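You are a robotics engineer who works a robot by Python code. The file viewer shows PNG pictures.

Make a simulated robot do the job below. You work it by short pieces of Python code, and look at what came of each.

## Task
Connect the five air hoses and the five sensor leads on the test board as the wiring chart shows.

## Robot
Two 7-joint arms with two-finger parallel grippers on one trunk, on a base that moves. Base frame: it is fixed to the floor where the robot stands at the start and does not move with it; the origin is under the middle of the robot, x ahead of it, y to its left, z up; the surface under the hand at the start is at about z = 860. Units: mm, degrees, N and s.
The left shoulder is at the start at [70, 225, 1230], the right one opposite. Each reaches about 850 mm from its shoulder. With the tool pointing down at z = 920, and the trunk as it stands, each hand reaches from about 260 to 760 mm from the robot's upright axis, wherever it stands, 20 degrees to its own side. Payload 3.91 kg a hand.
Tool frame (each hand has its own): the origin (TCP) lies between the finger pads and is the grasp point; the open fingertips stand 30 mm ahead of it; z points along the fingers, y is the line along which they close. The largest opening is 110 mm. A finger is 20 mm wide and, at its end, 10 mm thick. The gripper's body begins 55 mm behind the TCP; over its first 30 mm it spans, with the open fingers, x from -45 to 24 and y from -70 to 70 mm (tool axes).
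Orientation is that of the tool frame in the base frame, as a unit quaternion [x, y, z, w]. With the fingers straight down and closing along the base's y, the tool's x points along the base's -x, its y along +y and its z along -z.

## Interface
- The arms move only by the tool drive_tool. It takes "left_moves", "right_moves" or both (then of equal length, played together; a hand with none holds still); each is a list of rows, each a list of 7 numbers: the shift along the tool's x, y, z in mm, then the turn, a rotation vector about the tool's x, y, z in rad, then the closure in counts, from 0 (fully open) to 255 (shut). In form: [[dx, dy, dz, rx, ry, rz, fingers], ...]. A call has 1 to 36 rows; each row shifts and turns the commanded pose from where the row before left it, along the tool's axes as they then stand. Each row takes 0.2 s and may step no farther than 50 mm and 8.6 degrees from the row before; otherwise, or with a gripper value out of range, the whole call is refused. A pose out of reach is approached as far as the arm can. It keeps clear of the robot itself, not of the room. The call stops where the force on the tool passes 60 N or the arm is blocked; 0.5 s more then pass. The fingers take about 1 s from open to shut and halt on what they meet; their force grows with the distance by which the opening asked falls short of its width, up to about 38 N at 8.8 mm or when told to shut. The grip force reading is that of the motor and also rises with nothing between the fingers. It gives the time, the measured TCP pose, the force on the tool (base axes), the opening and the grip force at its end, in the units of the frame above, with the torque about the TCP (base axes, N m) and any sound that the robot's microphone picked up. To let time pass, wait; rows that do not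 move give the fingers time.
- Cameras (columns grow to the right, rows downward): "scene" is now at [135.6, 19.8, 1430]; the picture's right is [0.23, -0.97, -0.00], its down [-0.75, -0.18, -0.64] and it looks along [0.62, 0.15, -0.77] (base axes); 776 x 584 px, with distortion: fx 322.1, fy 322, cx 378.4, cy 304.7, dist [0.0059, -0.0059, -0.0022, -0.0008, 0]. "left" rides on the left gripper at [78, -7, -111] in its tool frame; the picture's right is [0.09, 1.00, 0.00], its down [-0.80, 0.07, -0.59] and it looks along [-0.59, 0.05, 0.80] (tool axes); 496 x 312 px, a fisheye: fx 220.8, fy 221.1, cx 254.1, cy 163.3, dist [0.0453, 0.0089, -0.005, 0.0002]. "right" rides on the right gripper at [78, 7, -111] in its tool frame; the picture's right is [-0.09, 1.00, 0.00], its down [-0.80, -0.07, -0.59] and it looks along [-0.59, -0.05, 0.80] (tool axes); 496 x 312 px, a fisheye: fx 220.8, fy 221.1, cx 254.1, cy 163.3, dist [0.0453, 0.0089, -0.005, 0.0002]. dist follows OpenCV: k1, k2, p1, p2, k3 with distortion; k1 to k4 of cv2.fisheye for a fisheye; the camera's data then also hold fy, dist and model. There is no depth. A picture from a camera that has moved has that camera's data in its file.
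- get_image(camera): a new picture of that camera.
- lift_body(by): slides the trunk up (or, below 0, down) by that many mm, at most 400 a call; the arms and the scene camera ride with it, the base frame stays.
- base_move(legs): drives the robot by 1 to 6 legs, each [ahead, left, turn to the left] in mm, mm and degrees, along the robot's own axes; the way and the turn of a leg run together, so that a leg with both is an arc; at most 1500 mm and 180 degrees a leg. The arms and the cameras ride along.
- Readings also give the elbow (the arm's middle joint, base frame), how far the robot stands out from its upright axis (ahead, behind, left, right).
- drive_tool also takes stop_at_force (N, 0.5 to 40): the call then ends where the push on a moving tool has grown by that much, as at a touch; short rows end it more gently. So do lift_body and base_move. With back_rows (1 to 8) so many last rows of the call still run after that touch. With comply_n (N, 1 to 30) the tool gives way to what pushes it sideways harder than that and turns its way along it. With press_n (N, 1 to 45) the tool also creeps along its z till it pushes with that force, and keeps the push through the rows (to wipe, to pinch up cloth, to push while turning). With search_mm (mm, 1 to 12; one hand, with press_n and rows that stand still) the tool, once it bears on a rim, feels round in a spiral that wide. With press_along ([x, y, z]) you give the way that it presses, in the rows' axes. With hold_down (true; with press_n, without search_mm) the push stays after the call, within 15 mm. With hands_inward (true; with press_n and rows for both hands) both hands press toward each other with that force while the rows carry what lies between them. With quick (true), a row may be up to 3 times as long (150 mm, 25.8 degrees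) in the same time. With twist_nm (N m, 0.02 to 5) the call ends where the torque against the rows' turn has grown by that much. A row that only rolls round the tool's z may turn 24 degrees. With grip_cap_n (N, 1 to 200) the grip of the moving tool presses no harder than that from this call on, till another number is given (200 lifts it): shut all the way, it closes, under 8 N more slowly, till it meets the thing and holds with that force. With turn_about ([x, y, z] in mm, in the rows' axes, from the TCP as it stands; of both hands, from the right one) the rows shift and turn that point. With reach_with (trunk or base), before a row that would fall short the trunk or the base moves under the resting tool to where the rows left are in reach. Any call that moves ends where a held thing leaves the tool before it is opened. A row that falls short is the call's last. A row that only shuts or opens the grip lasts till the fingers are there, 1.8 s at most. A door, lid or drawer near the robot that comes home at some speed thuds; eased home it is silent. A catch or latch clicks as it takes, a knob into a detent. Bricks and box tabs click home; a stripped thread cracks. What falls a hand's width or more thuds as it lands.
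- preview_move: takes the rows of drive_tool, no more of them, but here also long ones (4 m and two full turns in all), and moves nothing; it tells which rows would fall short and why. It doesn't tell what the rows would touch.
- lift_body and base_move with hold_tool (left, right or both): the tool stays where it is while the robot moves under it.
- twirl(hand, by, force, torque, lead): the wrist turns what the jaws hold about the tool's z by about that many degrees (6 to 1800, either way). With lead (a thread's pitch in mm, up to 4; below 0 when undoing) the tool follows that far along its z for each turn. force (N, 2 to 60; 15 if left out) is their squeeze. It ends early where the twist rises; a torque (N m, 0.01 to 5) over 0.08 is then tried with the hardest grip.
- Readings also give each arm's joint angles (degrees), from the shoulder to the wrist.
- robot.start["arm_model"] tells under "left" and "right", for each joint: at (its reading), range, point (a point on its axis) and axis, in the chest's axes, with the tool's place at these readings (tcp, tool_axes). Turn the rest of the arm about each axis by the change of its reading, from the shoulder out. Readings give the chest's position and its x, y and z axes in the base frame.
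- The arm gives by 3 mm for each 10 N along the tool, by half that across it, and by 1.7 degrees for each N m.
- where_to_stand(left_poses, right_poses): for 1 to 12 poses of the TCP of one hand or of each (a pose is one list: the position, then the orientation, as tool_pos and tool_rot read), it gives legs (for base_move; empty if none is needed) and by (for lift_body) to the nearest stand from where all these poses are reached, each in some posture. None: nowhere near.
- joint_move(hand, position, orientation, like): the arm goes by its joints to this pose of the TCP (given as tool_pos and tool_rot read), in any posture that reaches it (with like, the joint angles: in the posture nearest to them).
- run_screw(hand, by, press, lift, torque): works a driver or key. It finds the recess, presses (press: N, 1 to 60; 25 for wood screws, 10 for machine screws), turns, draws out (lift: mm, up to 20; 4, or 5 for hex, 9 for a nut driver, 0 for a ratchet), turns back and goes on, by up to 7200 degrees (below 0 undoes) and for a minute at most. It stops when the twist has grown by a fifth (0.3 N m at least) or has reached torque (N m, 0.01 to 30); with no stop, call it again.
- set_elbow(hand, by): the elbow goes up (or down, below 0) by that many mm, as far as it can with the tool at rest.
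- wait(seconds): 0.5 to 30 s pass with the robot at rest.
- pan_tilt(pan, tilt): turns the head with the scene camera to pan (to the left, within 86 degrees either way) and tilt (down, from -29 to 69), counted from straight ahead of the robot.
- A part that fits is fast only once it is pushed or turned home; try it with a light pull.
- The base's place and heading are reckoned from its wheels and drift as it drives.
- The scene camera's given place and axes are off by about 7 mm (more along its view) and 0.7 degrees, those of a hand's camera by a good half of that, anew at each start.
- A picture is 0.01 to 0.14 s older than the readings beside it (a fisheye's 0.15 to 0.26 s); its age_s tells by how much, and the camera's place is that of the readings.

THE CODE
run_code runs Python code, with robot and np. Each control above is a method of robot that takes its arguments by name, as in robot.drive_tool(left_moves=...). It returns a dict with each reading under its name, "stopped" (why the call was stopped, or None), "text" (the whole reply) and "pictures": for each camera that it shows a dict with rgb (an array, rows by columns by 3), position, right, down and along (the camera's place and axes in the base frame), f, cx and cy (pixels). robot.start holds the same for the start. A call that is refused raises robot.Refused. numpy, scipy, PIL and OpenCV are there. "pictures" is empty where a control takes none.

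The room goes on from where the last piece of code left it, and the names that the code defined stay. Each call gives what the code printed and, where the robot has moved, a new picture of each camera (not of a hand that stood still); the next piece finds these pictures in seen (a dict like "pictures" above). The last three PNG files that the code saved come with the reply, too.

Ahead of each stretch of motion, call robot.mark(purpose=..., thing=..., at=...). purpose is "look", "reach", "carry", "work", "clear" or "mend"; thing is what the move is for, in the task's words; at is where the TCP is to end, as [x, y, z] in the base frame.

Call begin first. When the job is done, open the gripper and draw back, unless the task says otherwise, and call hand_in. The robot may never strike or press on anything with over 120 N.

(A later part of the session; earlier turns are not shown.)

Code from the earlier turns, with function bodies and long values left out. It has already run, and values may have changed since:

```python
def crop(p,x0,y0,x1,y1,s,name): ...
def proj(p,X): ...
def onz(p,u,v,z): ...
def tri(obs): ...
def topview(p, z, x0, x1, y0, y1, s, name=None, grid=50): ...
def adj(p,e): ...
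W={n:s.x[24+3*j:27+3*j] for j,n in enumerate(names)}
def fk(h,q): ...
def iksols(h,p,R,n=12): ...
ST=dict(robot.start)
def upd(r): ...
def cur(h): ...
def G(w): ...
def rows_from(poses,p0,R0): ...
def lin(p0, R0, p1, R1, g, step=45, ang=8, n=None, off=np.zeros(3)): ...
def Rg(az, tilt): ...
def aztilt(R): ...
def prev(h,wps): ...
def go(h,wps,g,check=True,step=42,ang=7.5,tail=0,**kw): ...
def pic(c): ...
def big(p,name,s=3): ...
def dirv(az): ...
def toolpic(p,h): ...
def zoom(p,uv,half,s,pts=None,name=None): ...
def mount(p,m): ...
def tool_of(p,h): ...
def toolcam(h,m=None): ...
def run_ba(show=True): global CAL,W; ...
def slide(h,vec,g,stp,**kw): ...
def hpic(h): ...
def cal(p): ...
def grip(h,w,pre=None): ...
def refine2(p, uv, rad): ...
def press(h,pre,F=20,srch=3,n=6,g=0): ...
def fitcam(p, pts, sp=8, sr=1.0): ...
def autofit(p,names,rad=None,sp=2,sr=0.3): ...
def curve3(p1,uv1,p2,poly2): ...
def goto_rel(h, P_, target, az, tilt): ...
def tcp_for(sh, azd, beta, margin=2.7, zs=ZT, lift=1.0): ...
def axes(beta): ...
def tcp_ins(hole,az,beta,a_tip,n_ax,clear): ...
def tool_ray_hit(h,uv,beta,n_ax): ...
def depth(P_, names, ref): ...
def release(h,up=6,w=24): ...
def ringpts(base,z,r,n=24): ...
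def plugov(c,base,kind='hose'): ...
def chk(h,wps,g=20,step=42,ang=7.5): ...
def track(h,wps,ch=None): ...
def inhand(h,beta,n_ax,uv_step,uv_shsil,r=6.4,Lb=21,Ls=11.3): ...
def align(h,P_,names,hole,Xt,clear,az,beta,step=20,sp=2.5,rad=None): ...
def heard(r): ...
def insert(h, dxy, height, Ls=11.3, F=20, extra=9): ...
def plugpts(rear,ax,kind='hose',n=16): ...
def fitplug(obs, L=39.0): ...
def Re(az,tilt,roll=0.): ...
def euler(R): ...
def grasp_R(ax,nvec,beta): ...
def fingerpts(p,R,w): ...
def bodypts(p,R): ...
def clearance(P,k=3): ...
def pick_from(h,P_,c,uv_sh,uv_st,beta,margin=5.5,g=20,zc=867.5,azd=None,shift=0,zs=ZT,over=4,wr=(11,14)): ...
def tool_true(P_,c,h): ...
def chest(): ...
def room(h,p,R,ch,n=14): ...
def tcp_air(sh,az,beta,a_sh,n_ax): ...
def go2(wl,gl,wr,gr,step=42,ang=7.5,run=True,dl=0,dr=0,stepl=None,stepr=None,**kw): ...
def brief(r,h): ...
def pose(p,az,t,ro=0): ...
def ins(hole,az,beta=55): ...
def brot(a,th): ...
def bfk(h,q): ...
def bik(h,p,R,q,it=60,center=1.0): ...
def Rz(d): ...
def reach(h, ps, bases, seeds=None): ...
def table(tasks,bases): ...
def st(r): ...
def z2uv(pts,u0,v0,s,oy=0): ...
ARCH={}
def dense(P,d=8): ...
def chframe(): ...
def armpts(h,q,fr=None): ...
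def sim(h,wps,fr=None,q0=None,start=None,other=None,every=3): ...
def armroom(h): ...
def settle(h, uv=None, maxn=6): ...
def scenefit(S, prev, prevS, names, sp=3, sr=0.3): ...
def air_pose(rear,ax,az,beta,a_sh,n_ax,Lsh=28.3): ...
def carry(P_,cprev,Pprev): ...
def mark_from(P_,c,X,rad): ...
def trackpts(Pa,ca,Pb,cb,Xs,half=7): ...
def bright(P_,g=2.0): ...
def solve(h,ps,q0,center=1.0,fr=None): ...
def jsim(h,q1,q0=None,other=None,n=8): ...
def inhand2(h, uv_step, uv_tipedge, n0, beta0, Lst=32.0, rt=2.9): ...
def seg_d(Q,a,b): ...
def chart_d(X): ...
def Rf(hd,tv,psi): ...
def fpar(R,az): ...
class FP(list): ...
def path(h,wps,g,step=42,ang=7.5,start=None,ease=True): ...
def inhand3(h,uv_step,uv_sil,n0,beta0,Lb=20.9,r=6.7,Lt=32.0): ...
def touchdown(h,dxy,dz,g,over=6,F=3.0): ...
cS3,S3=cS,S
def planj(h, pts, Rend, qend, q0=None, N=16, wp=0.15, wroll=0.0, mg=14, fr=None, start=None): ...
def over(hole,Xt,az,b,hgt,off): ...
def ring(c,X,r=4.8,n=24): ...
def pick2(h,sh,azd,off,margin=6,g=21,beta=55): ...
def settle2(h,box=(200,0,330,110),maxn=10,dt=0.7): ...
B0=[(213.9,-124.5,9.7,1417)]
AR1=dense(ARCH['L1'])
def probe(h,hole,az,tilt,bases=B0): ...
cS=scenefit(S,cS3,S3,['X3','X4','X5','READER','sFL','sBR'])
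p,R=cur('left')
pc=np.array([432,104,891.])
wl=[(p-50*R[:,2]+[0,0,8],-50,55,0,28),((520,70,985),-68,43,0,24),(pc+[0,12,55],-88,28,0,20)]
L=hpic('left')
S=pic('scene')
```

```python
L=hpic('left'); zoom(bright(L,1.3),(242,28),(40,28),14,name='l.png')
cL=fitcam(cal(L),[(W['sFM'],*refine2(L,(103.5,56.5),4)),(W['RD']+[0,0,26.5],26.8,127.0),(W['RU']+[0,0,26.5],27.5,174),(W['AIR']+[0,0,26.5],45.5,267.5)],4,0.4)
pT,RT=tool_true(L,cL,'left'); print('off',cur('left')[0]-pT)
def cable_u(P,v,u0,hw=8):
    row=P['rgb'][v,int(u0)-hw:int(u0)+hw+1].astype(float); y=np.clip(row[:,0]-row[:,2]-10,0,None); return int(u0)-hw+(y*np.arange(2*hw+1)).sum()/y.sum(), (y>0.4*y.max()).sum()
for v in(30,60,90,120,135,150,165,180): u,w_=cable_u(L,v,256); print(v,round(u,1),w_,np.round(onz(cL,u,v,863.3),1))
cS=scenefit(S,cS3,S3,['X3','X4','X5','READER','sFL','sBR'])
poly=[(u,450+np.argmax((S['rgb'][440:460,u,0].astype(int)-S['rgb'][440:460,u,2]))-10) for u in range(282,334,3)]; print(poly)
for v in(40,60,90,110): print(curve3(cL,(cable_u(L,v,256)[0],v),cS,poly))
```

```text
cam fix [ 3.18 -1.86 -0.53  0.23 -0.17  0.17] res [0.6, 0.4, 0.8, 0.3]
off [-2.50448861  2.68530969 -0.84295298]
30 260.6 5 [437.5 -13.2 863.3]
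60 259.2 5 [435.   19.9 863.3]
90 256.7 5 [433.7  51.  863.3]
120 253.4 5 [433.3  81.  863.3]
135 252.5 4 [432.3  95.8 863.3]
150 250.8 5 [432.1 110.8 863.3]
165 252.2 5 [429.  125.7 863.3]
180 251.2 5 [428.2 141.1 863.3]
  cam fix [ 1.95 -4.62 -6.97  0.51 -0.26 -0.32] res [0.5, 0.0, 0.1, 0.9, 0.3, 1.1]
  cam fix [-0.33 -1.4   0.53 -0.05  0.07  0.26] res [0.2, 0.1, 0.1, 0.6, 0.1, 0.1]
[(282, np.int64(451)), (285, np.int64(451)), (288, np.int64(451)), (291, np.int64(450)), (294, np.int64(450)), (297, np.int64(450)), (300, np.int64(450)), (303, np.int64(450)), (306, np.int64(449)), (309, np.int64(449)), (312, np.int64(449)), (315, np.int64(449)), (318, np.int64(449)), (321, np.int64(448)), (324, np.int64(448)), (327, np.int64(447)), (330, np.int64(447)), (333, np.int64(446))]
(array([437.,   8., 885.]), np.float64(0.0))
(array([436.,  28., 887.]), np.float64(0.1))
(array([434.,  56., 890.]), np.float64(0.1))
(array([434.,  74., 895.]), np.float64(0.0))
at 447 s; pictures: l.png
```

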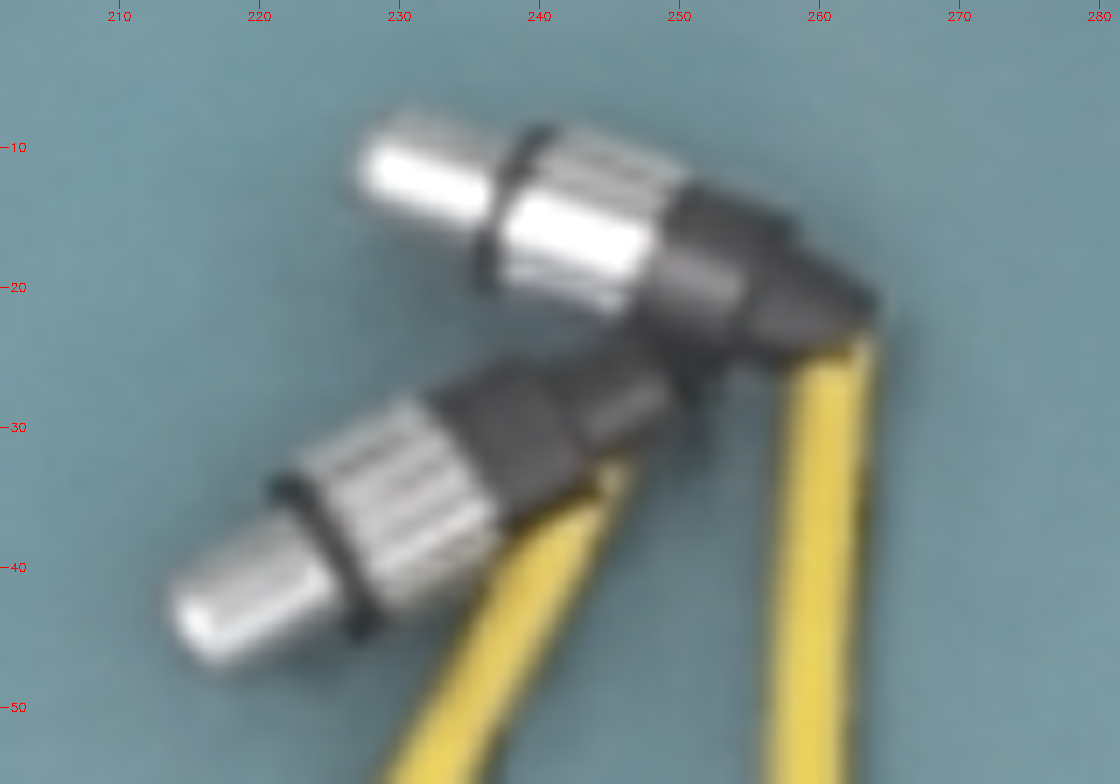

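```python
off=cur('left')[0]-pT; t1=np.array([433.3,80,891.5])+off; print(t1)
r=go('left',[(t1+[0,6,28],-87.5,8),(t1+[0,0,12],-87.5,0)],17,step=18,ang=7)
r=touchdown('left',(0,0),cur('left')[0][2]-t1[2],17,over=5,F=2.5)
r=grip('left',0,pre=[0,0,0.3] if r['stopped'] else None)
L=hpic('left'); zoom(bright(L,1.5),(250,125),(50,45),9,name='l.png')
```

```text
[430.79551139  82.68530969 890.65704702]
t=448.2 left p=[431.5  83.1 902.4] az=-87.6 tilt=0.2 roll=-0.0 F=[0.3, -0.6, 0.3] w=17.4 gf=0.1 q=[65.4, 45.1, -122.2, 116.1, -48.8, -35.9, -124.9] elbow=[404.0, 333.5, 1318.3] stop=None
t=450.3 left p=[429.9  80.9 890.2] az=-87.6 tilt=0.1 roll=-0.1 F=[0.0, 1.0, 1.9] w=17.4 gf=0.1 q=[64.0, 44.1, -122.7, 113.8, -46.8, -36.0, -126.5] elbow=[408.7, 334.3, 1309.7] stop=stopped in row 8 (left hand): the force on the tool changed by as much as was asked; the commanded pose now lies on the row's line, as far along as the tool got
   > stopped in row 8 (left hand): the force on the tool changed by as much as was asked; the commanded pose now lies on the row's line, as far along as the tool got
went down 12.2 of 11.7 touch
t=451.4 left p=[431.9  80.9 890.6] az=-87.6 tilt=-0.0 roll=-0.2 F=[-0.5, 0.3, -0.5] w=3.3 gf=38.5 q=[64.0, 44.0, -122.6, 113.9, -47.0, -35.9, -126.3] elbow=[407.6, 334.7, 1311.6] stop=None
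at 451 s; pictures: scene, left, l.png
```

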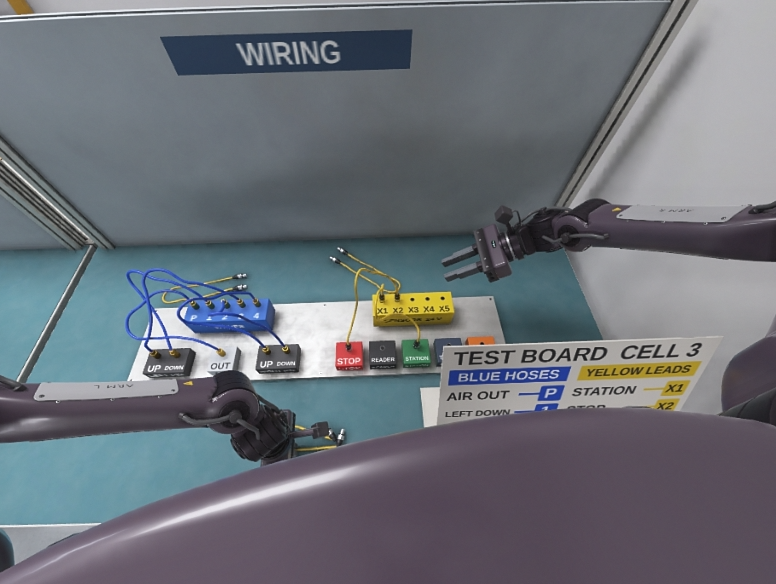

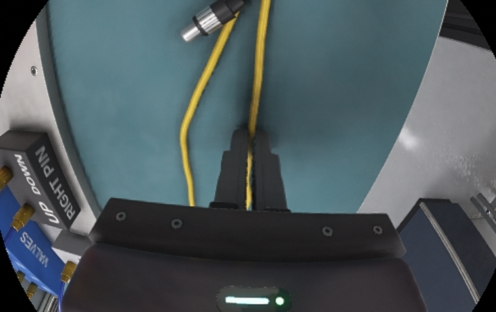

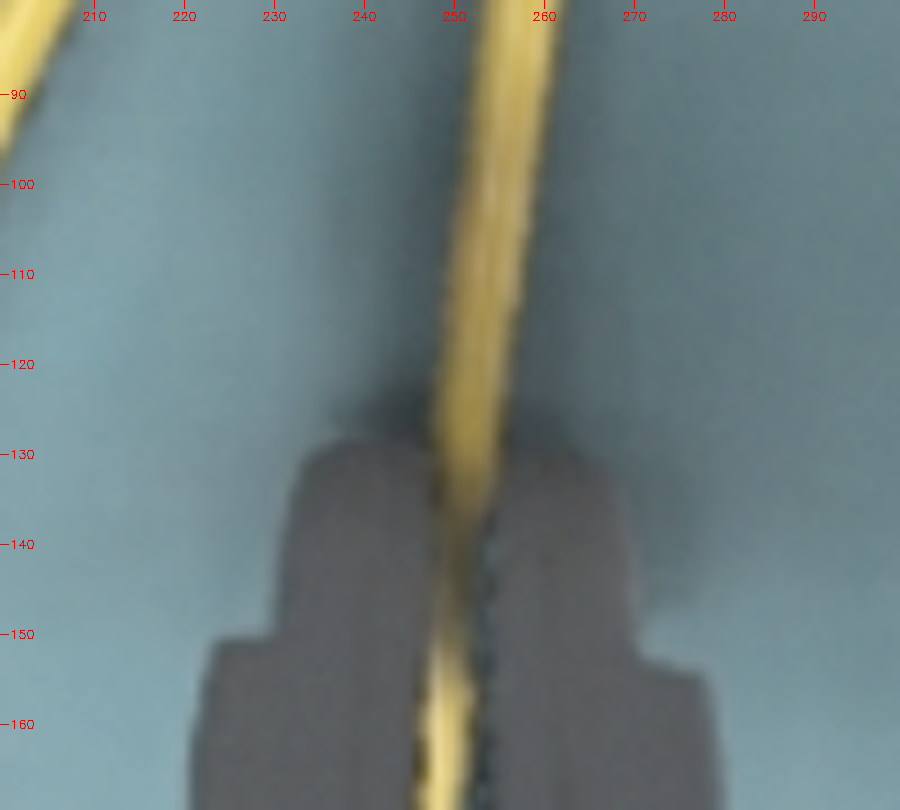

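```python
pe=((815,-200,1400),0,12,-38); qe,e=solve('left',pe,[115,12,-100,75,-42,31,5]); print(np.round(qe),e)
Q,X,RR,EL=planj('left',[(445,75,1000),(490,60,1200),(560,20,1410),(690,-100,1470),pe[0]],Re(*pe[1:]),qe,wroll=0.0,N=18)
for q,x,R,el in zip(Q,X,RR,EL): print(np.round(x),np.round(euler(R)),np.round(q),np.round(el))
wl=[(X[i],*euler(RR[i])) for i in(1,3,5,7,9,11,13,15,17)]
wr=[((775,-365,1100),90,58)]; Qr=sim('right',wr)
go2(wl,0,wr,30,stepl=32,stepr=15,ang=6.5,dr=14,run=False)
```

```text
[ 117.   -1. -100.   55.  -52.   42.  -24.] 3.7486931628976983e-13
[438.  78. 939.] [-84.   4.  -5.] [  72.   48. -122.  120.  -53.  -25. -119.] [ 412.  347. 1343.]
[444.  76. 989.] [-80.   6. -10.] [  81.   50. -120.  125.  -59.  -13. -112.] [ 409.  357. 1375.]
[ 452.   73. 1039.] [-76.   8. -15.] [  89.   53. -118.  128.  -63.   -2. -105.] [ 403.  363. 1404.]
[ 463.   69. 1088.] [-71.   9. -19.] [  96.   54. -115.  130.  -66.   10.  -99.] [ 396.  368. 1430.]
[ 475.   66. 1136.] [-66.   9. -22.] [ 103.   56. -113.  131.  -68.   20.  -93.] [ 387.  370. 1453.]
[ 488.   61. 1185.] [-61.  10. -24.] [ 110.   57. -110.  131.  -69.   30.  -87.] [ 377.  372. 1474.]
[ 500.   56. 1236.] [-57.  11. -26.] [ 117.   58. -108.  130.  -70.   39.  -81.] [ 366.  372. 1493.]
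[ 513.   49. 1289.] [-52.  12. -27.] [ 123.   57. -105.  128.  -70.   47.  -75.] [ 357.  370. 1511.]
[ 528.   40. 1341.] [-47.  13. -28.] [ 128.   56. -102.  124.  -70.   53.  -69.] [ 353.  365. 1528.]
[ 545.   30. 1384.] [-42.  14. -29.] [131.  54. -99. 119. -70.  56. -63.] [ 356.  357. 1544.]
[ 566.   15. 1415.] [-37.  14. -30.] [132.  49. -98. 113. -70.  58. -57.] [ 369.  343. 1558.]
[ 596.  -11. 1438.] [-32.  14. -31.] [132.  43. -97. 106. -68.  57. -51.] [ 390.  321. 1573.]
[ 632.  -45. 1457.] [-27.  14. -32.] [131.  35. -96.  97. -65.  56. -46.] [ 416.  292. 1584.]
[ 670.  -82. 1468.] [-22.  14. -34.] [129.  27. -95.  88. -63.  54. -40.] [ 441.  259. 1591.]
[ 707. -114. 1468.] [-17.  14. -35.] [127.  20. -96.  80. -60.  51. -36.] [ 464.  226. 1590.]
[ 743. -144. 1456.] [-11.  13. -36.] [124.  13. -97.  72. -58.  48. -32.] [ 484.  193. 1583.]
[ 780. -173. 1433.] [ -6.  13. -37.] [121.   6. -98.  63. -55.  45. -28.] [ 503.  160. 1569.]
[ 815. -200. 1400.] [ -0.  12. -38.] [ 117.   -1. -100.   55.  -52.   42.  -25.] [ 519.  125. 1549.]
2 [ 774. -354. 1093.] [  86.   68. -118.   79.  -26.   56. -139.] err 0.0 elb [ 495. -585. 1400.] chart 42 wall 189 hoses 186 other nan
3 [ 775. -365. 1100.] [  87.   69. -117.   78.  -29.   57. -142.] err 0.0 elb [ 491. -588. 1402.] chart 39 wall 188 hoses 198 other nan
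30 every row is in reach
at 451 s; pictures: scene
```

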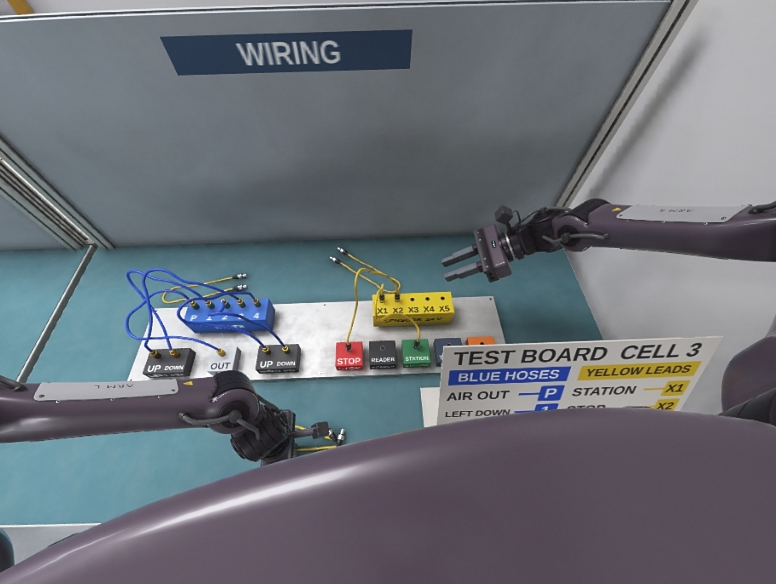

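```python
wr=[((778,-350,1095),91,58)]
robot.mark(purpose='carry',thing='sensor lead DOOR-X3',at=list(pe[0]))
r=go2(wl,0,wr,30,stepl=32,stepr=15,ang=6.5,dr=16)
upd(robot.wait(seconds=3.0))
R_=settle2('right',(180,0,330,120),maxn=6); S=pic('scene'); big(R_,'r.png',3); L=hpic('left'); big(L,'l.png',3); big(S,'s.png',2)
```

```text
30 every row is in reach
t=458.5 left p=[ 811.5 -198.7 1401.9] az=-0.1 tilt=12.2 roll=-37.9 F=[-0.4, 0.2, -0.1] w=3.2 gf=37.7 q=[115.6, 0.3, -96.4, 56.8, -55.4, 38.5, -27.0] elbow=[513.7, 136.8, 1549.0] stop=None
t=458.5 right p=[ 777.6 -350.  1094.9] az=90.6 tilt=58.0 roll=0.4 F=[-0.7, 0.4, -0.6] w=30.2 gf=0.1 q=[92.8, 66.4, -127.7, 78.6, -17.6, 57.6, -134.0] elbow=[498.2, -577.7, 1417.7] stop=None
moving px 143
moving px 388
moving px 579
moving px 509
moving px 147
moving px 538
at 467 s; pictures: scene, right, left, r.png, l.png, s.png
```

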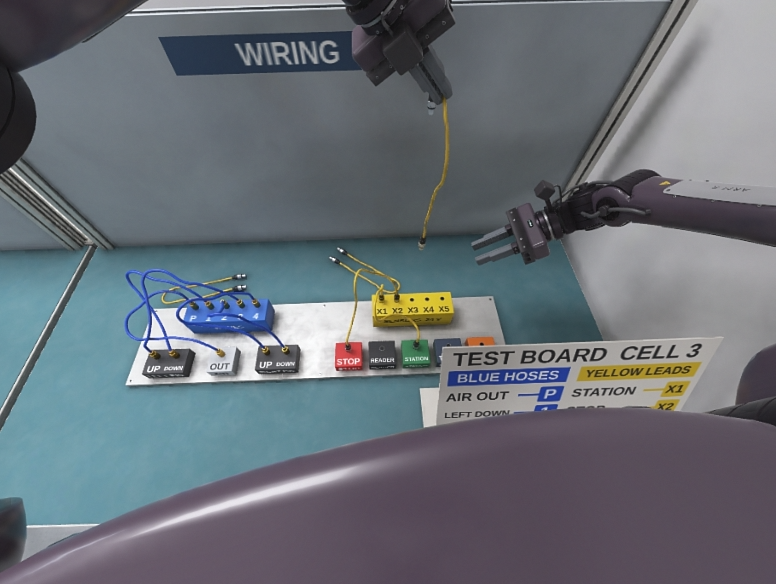

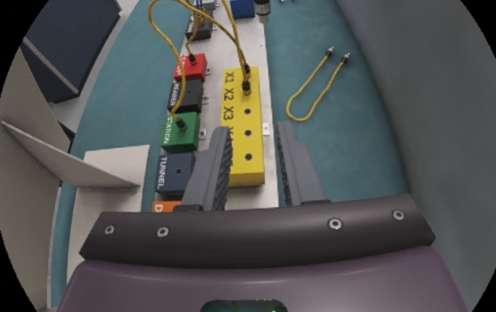

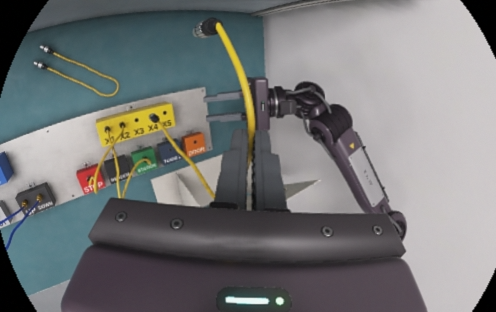

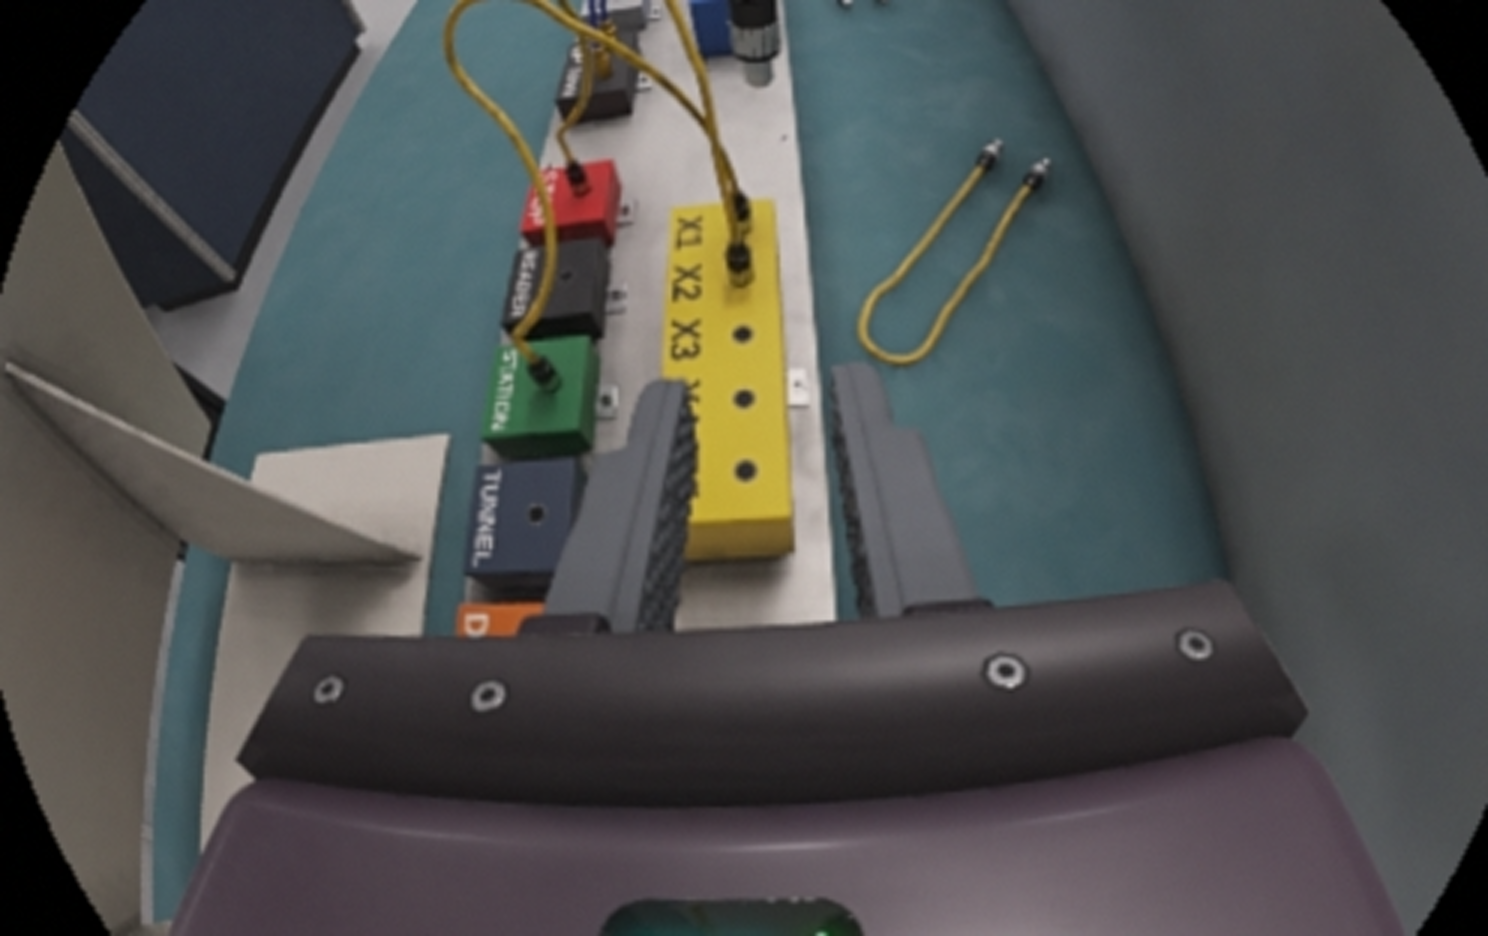

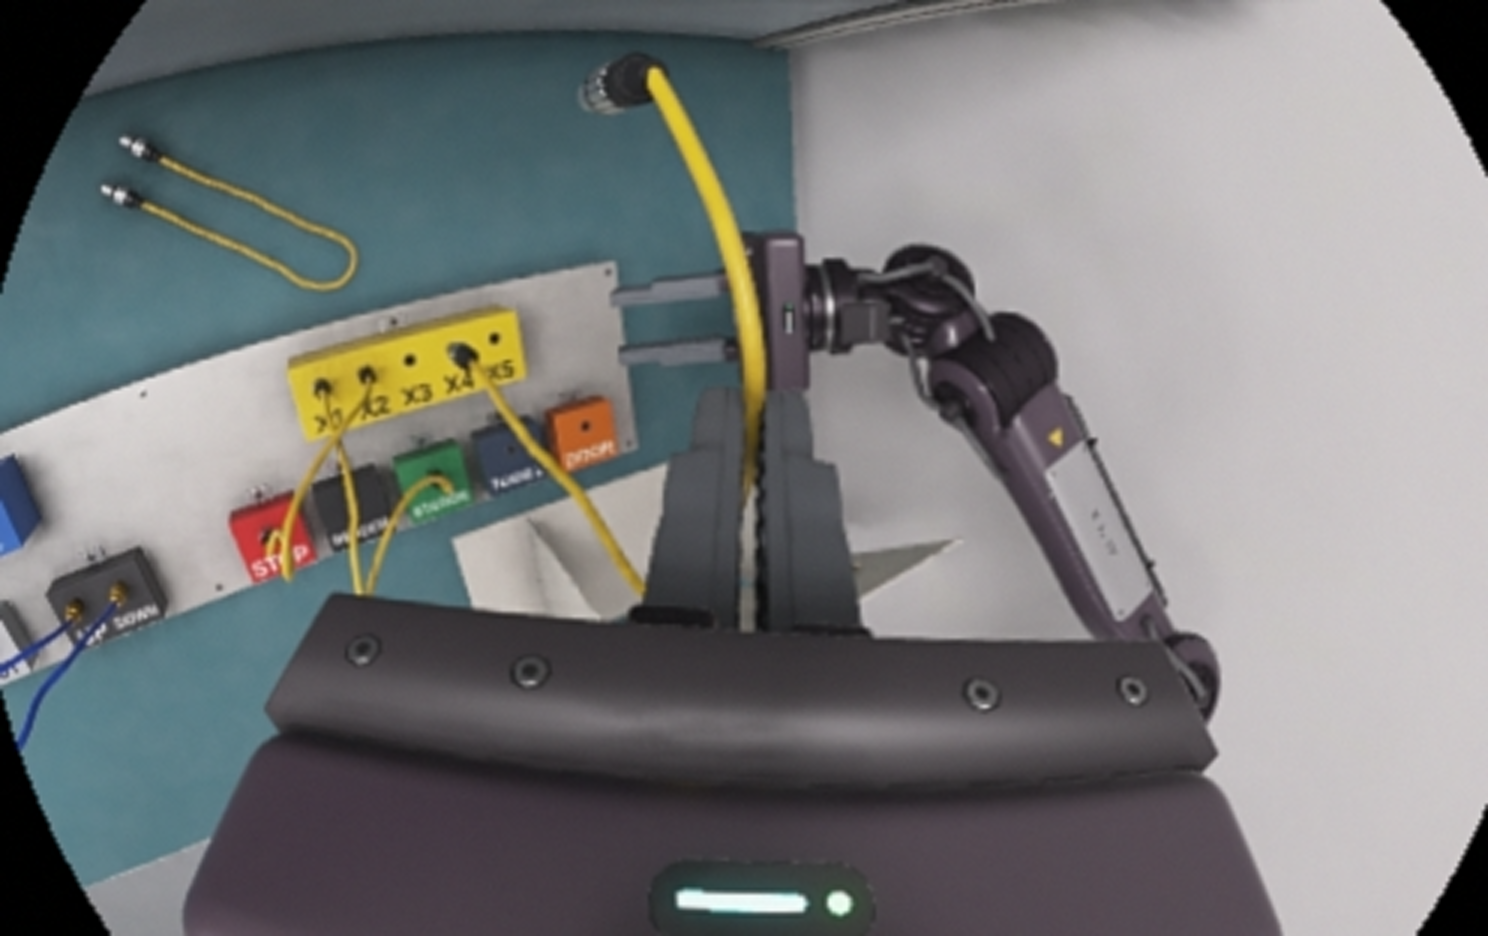

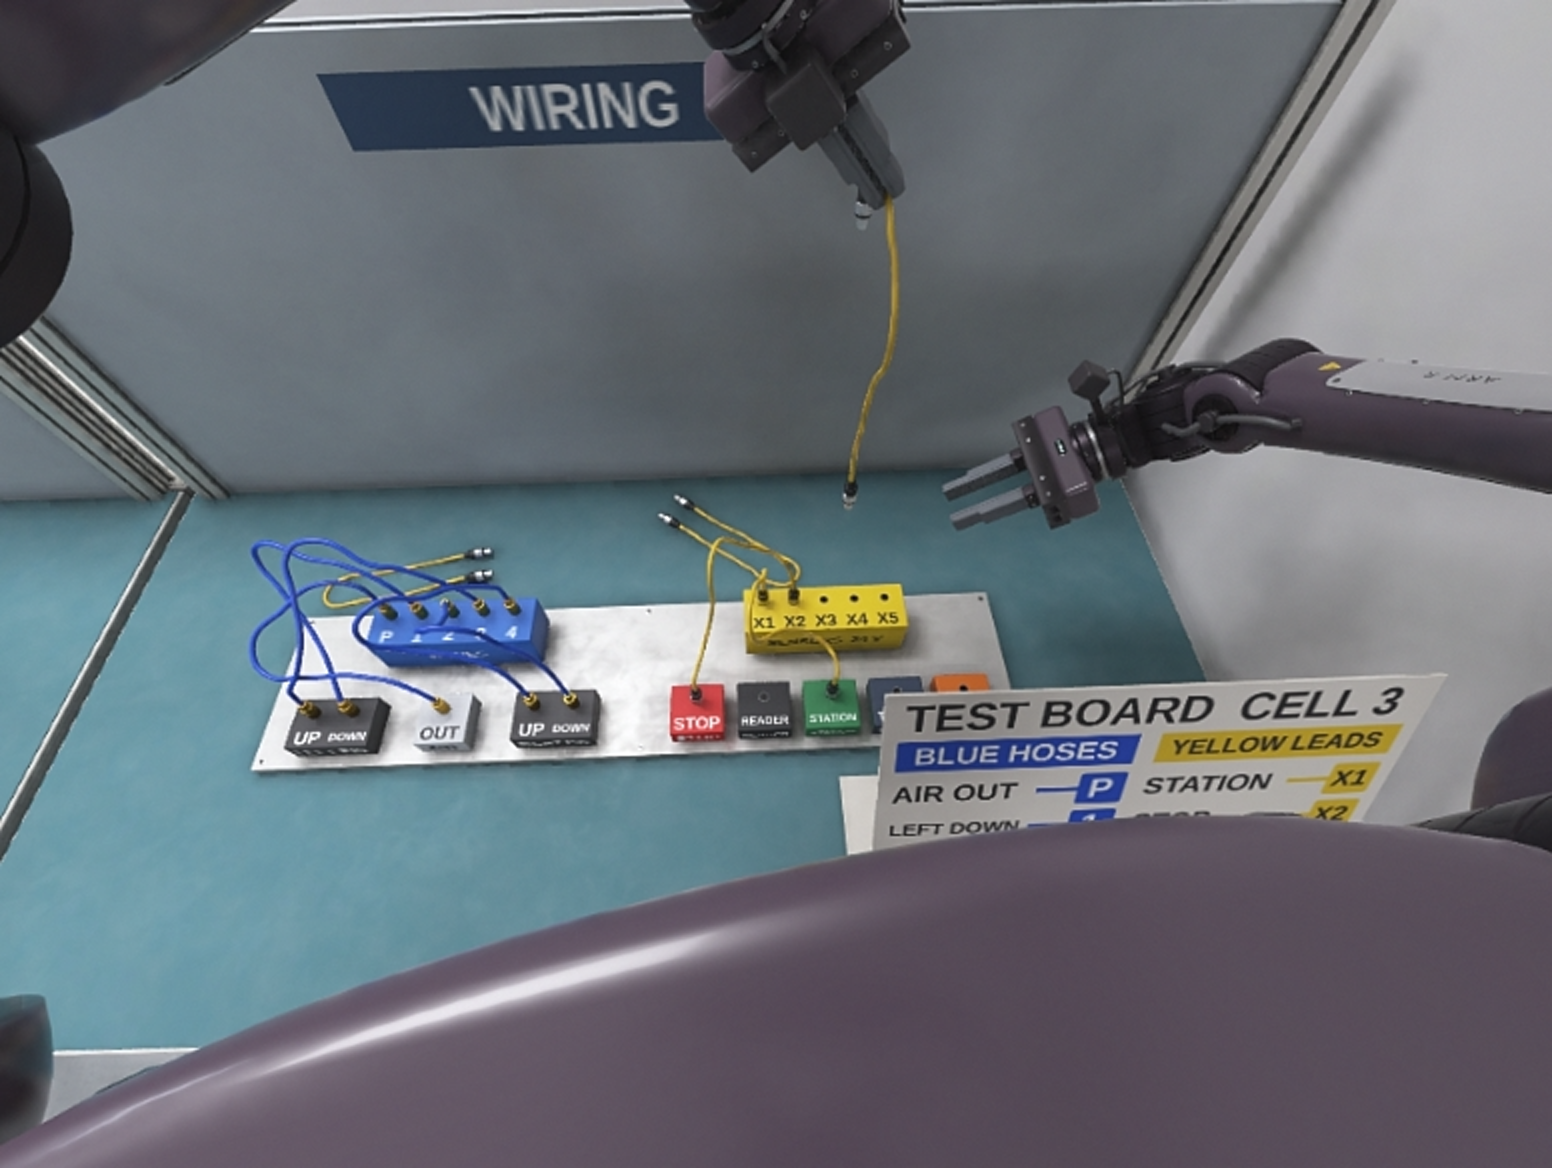

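```python
R_=settle2('right',(235,0,285,35),maxn=8); S=pic('scene'); L=hpic('left')
cR=autofit(cal(R_),['X3','X4','X5','READER','TUNNEL'],rad=5,sp=4,sr=0.6); cR=autofit(cR,['X3','X4','X5','READER','TUNNEL'])
cS=scenefit(S,cS3,S3,['X3','X4','X5','READER','sFL','sBR'])
zoom(bright(R_,1.4),(258,20),(25,22),16,name='r.png'); zoom(bright(S,1.4),(423,246),(18,18),20,name='s.png'); zoom(bright(L,1.3),(154,118),(18,16),20,name='l.png')
```

```text
moving px 502
moving px 146
moving px 427
moving px 340
moving px 97
moving px 344
moving px 167
moving px 15
  cam fix [ 0.6   3.54  2.36 -0.7  -0.76 -0.23] res [0.4, 0.1, 0.2, 4.5, 0.6]
  cam fix [-0.16 -0.51  1.2  -0.    0.02 -0.15] res [0.3, 0.1, 0.3, 4.7, 0.4]
  cam fix [ 2.34  0.01 -1.67  0.14 -0.03 -0.33] res [0.5, 0.2, 0.2, 0.9, 0.1, 0.3]
  cam fix [ 0.68 -0.3  -0.22  0.05  0.06 -0.04] res [0.3, 0.2, 0.2, 0.9, 0.0, 0.5]
at 474 s; pictures: scene, r.png, s.png, l.png
```

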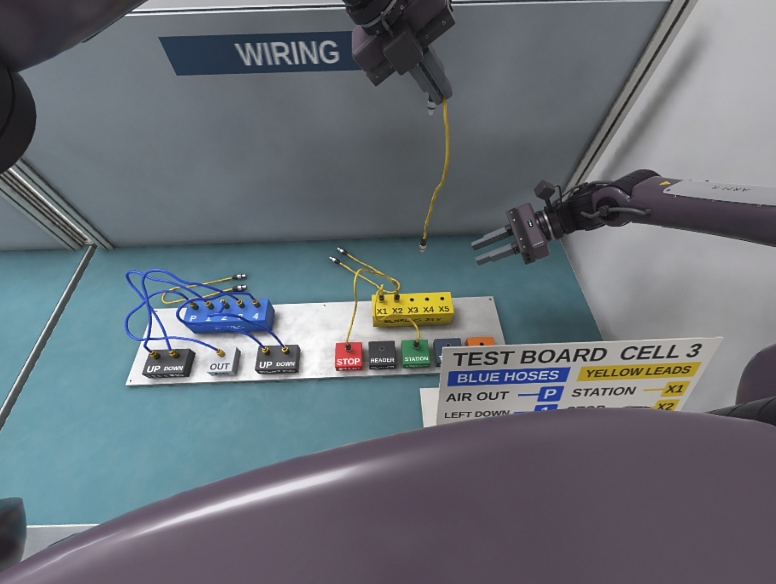

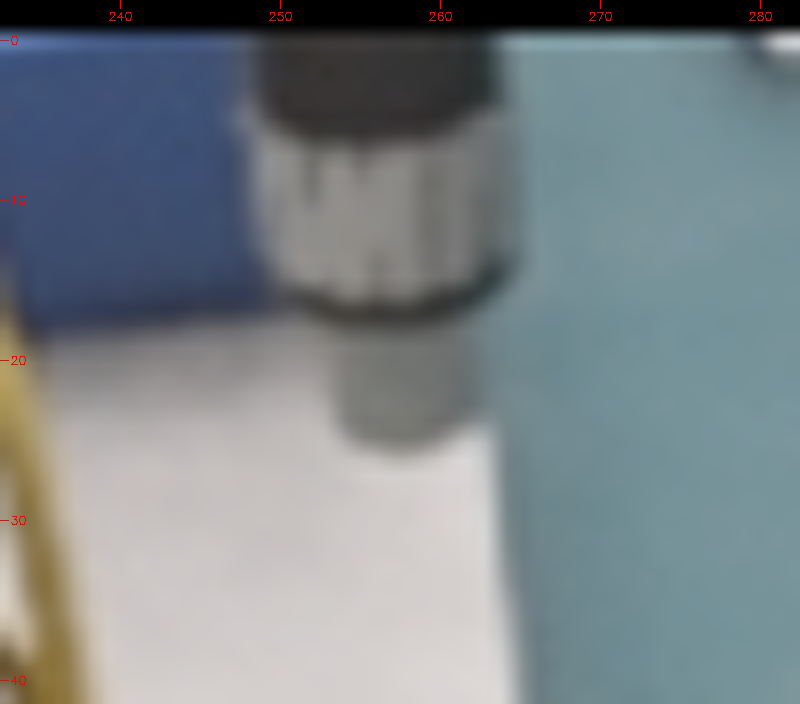

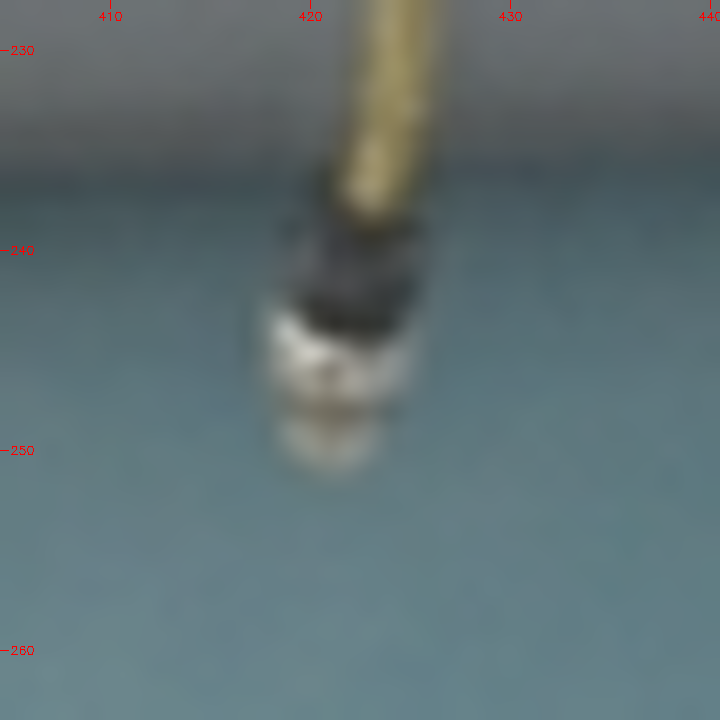

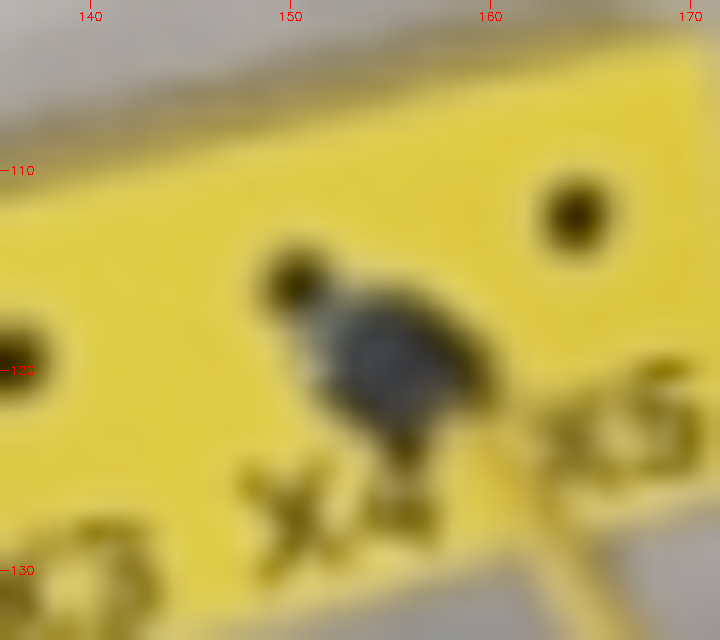

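```python
cR=fitcam(cal(R_),[(W[n],*refine2(R_,uv_,rr)) for n,uv_,rr in(('X3',(247.3,111),5),('X4',(247.6,132.6),5),('X5',(248,156.6),5),('TUNNEL',(178.3,171),5),('READER',(188.3,91.5),3),('sBM',(261.5,45),3))],5,0.4)
tp,res=tri([(cR,257.7,23.8),(cS,421.0,249.6)]); print(tp,res); ax=np.array([0,0,-1.]); rear=tp-38*ax; pp=plugpts(rear,ax,'lead'); print(proj(cS,rear),proj(cR,rear+27.5*ax))
obs0=[(cR,38,257.7,23.8),(cR,27.5,256.9,14.3)]
p,e=air_pose(rear+[0,2,0],ax,90,58,29.3,-20.5,Lsh=27.5); off=cur('right')[0]-tool_true(R_,cR,'right')[0]; print(p,e,off)
robot.mark(purpose='reach',thing='free plug of sensor lead DOOR-X3',at=(p+off).round().tolist())
pg=p+off; back=-dirv(e[0])
r=go('right',[(pg+back*60+[0,0,0],*e),(pg+back*22,*e)],30,step=25,tail=1)
Rp,cRp=R_,cR
R_=settle2('right',(235,90,275,140),maxn=5); S=pic('scene'); cR=carry(R_,cRp,Rp); big(bright(R_,1.3),'r2.png',3)
cS=scenefit(S,cS3,S3,['X3','X4','X5','READER','sFL','sBR'])
uv=proj(cR,rear+19*ax); zoom(bright(R_,1.4),uv,(30,30),14,pts=proj(cR,pp),name='r.png'); zoom(bright(S,1.4),(428,245),(25,20),16,pts=proj(cS,pp),name='s.png'); print(np.round(proj(cR,np.array([rear,rear+7.3*ax,rear+27.5*ax,rear+38*ax])),1))
```

```text
cam fix [ 5.75 -0.81  0.24  0.22  0.02  0.28] res [0.2, 0.1, 0.1, 0.2, 0.4, 1.4]
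[ 790.20827112 -214.76800319 1090.93523931] [array([-0.6,  0.6]), array([-0.1, -0.3])]
[422.47564402 236.71969078] [256.23622939  14.76615363]
[ 790.20827112 -233.26800319 1130.73523931] [np.float64(90.0), np.float64(58.00000000000001), np.float64(5.5251210348061505e-31)] [-6.65581297  1.46994415 -1.09260579]
t=476.2 right p=[ 784.1 -255.2 1128.8] az=90.1 tilt=58.1 roll=-0.1 F=[0.0, 0.0, -0.5] w=30.2 gf=0.2 q=[93.4, 63.2, -120.8, 88.5, -17.8, 45.4, -125.0] elbow=[511.5, -566.9, 1418.8] stop=None
moving px 376
moving px 488
moving px 434
moving px 259
moving px 57
  cam fix [ 1.97  0.2  -1.89  0.12 -0.05 -0.32] res [0.4, 0.1, 0.2, 0.5, 0.1, 0.2]
  cam fix [ 0.63 -0.29 -0.02  0.04  0.06 -0.04] res [0.3, 0.2, 0.2, 0.8, 0.0, 0.7]
[[252.  108.6]
 [252.9 114.8]
 [255.  129.7]
 [255.9 136.3]]
at 480 s; pictures: scene, right, r2.png, r.png, s.png
```

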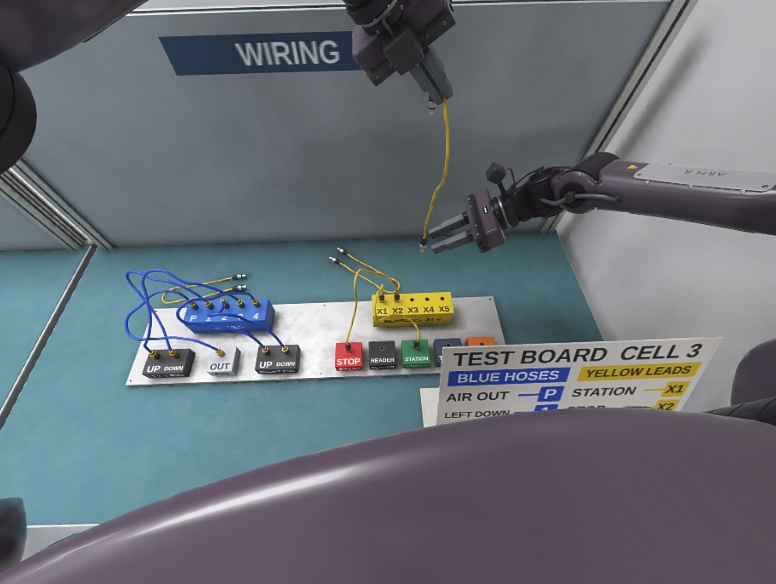

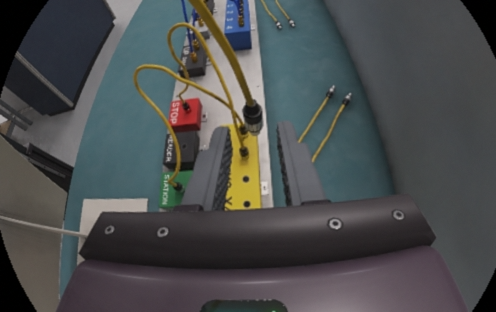

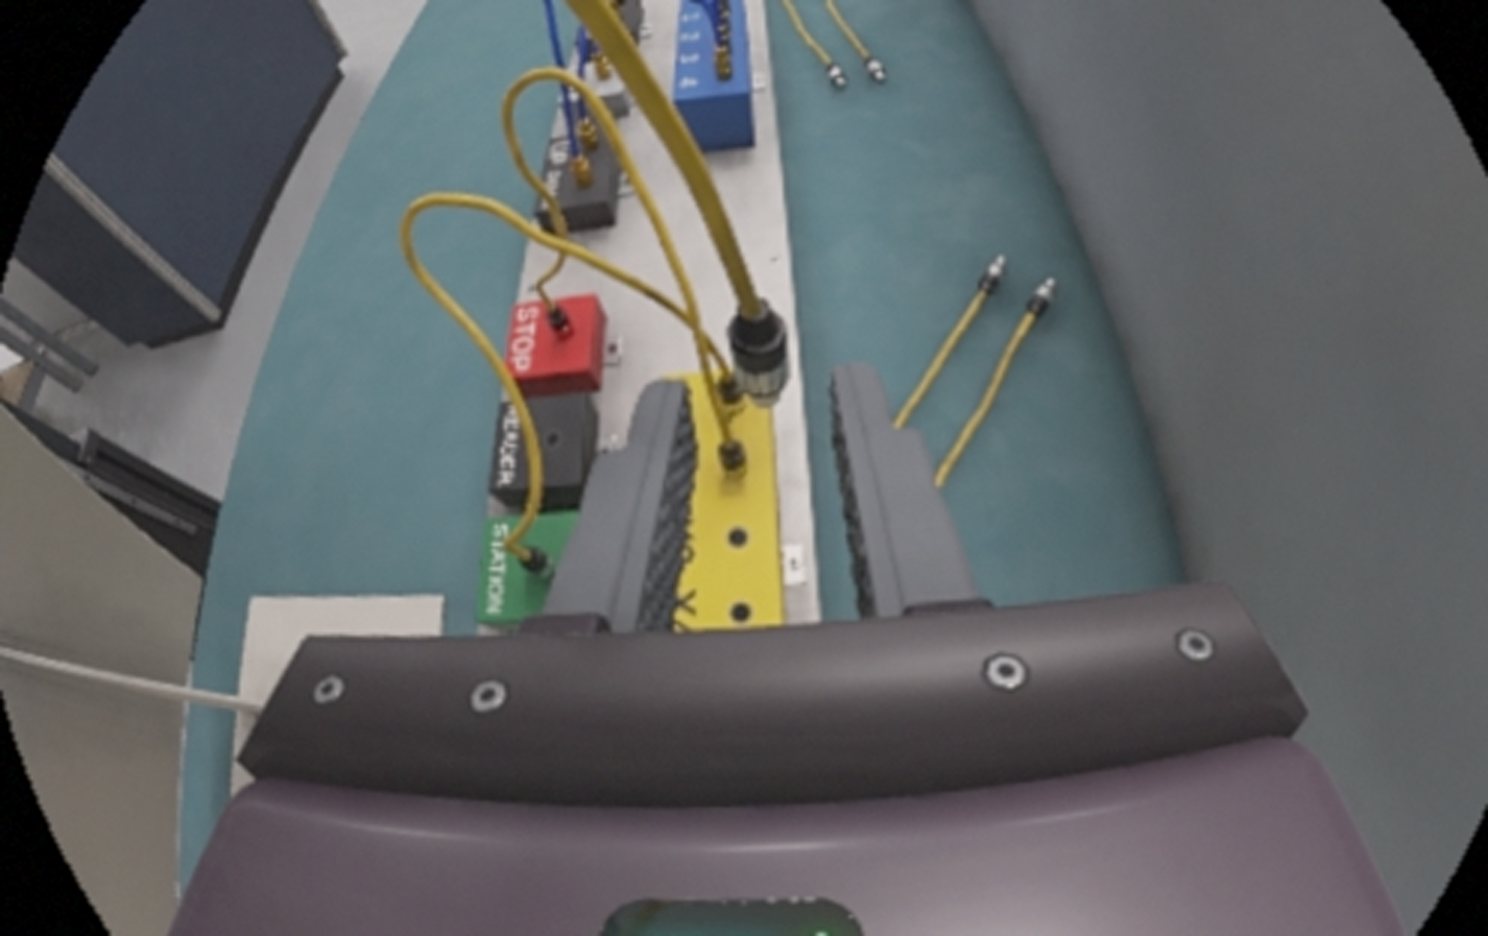

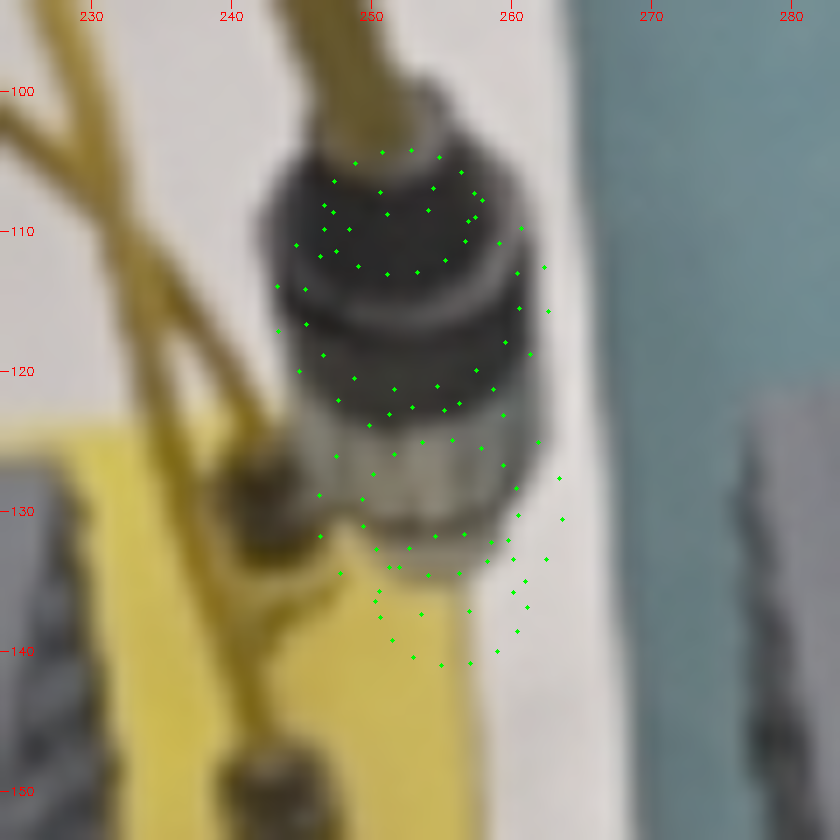

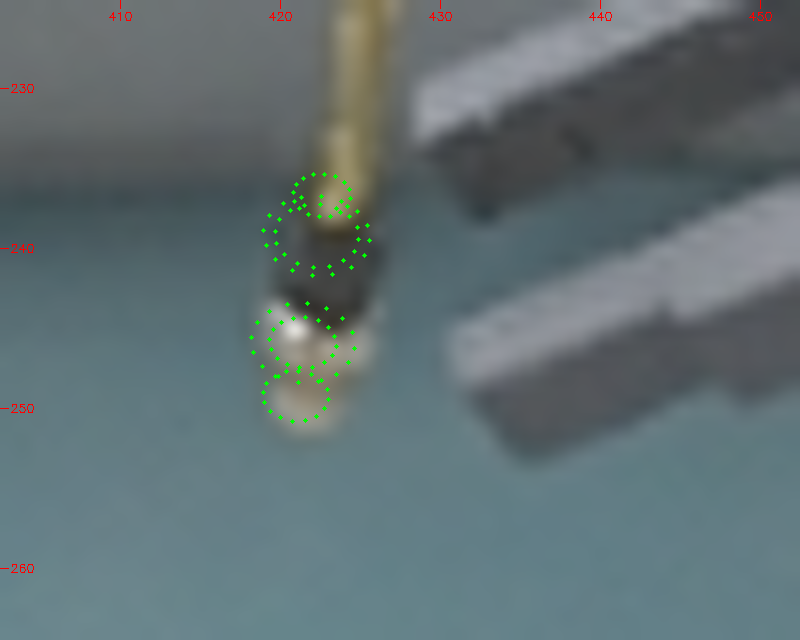

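```python
cR=autofit(cR,['X3','X4','READER'],rad=4,sp=2,sr=0.3)
rear,ax=fitplug([(cR,0,250.7,102.6),(cR,7.3,251.8,108.8),(cR,27.5,253.8,124.3),(cR,38,254.7,130.7),(cRp,38,257.7,23.8),(cS,0,423.2,237.7),(cS,38,421.4,249.9)])
ax=(ax+[0,0,-1])/np.linalg.norm(ax+[0,0,-1])
p,e=air_pose(rear,ax,90,58,29.3,-20.5,Lsh=27.5); off=cur('right')[0]-tool_true(R_,cR,'right')[0]; print(p,e,off,p+off-cur('right')[0])
r=go('right',[(p+off,*e)],30,step=10)
r=grip('right',0)
R_=hpic('right'); S=pic('scene'); zoom(bright(R_,1.6),(255,145),(30,25),14,name='r.png'); zoom(bright(S,1.4),(428,245),(25,20),16,name='s.png')
```

```text
cam fix [-0.48 -1.44 -0.69 -0.24  0.02 -0.02] res [0.1, 0.1, 0.1]
free length 38.4 rear [ 789.  -213.  1129.5] az -8.8 pitch -89.1 res [-0.2  0.2 -0.2  0.4  0.4  0.2  0.7  0.6 -1.4 -0.8 -1.3 -0.7 -1.1 -0.6
  0. ]
[ 788.98875898 -233.5197771  1131.30016191] [np.float64(90.73308122936814), np.float64(57.92575792803067), np.float64(-0.8651162288748045)] [-5.08359656  0.9662442  -3.05727154] [-0.39483758 22.4464671  -0.45710963]
t=481.1 right p=[ 783.6 -232.1 1127.9] az=90.8 tilt=58.0 roll=-1.0 F=[-0.2, -0.3, 0.0] w=30.2 gf=0.1 q=[92.0, 61.4, -119.5, 89.5, -16.6, 42.5, -123.5] elbow=[520.6, -563.7, 1417.5] stop=None
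t=482.1 right p=[ 783.3 -232.  1127.9] az=90.9 tilt=58.1 roll=-1.0 F=[0.3, -0.2, 0.0] w=12.5 gf=38.4 q=[92.0, 61.4, -119.4, 89.6, -16.6, 42.5, -123.5] elbow=[520.6, -563.7, 1417.5] stop=None
at 482 s; pictures: scene, right, r.png, s.png
```

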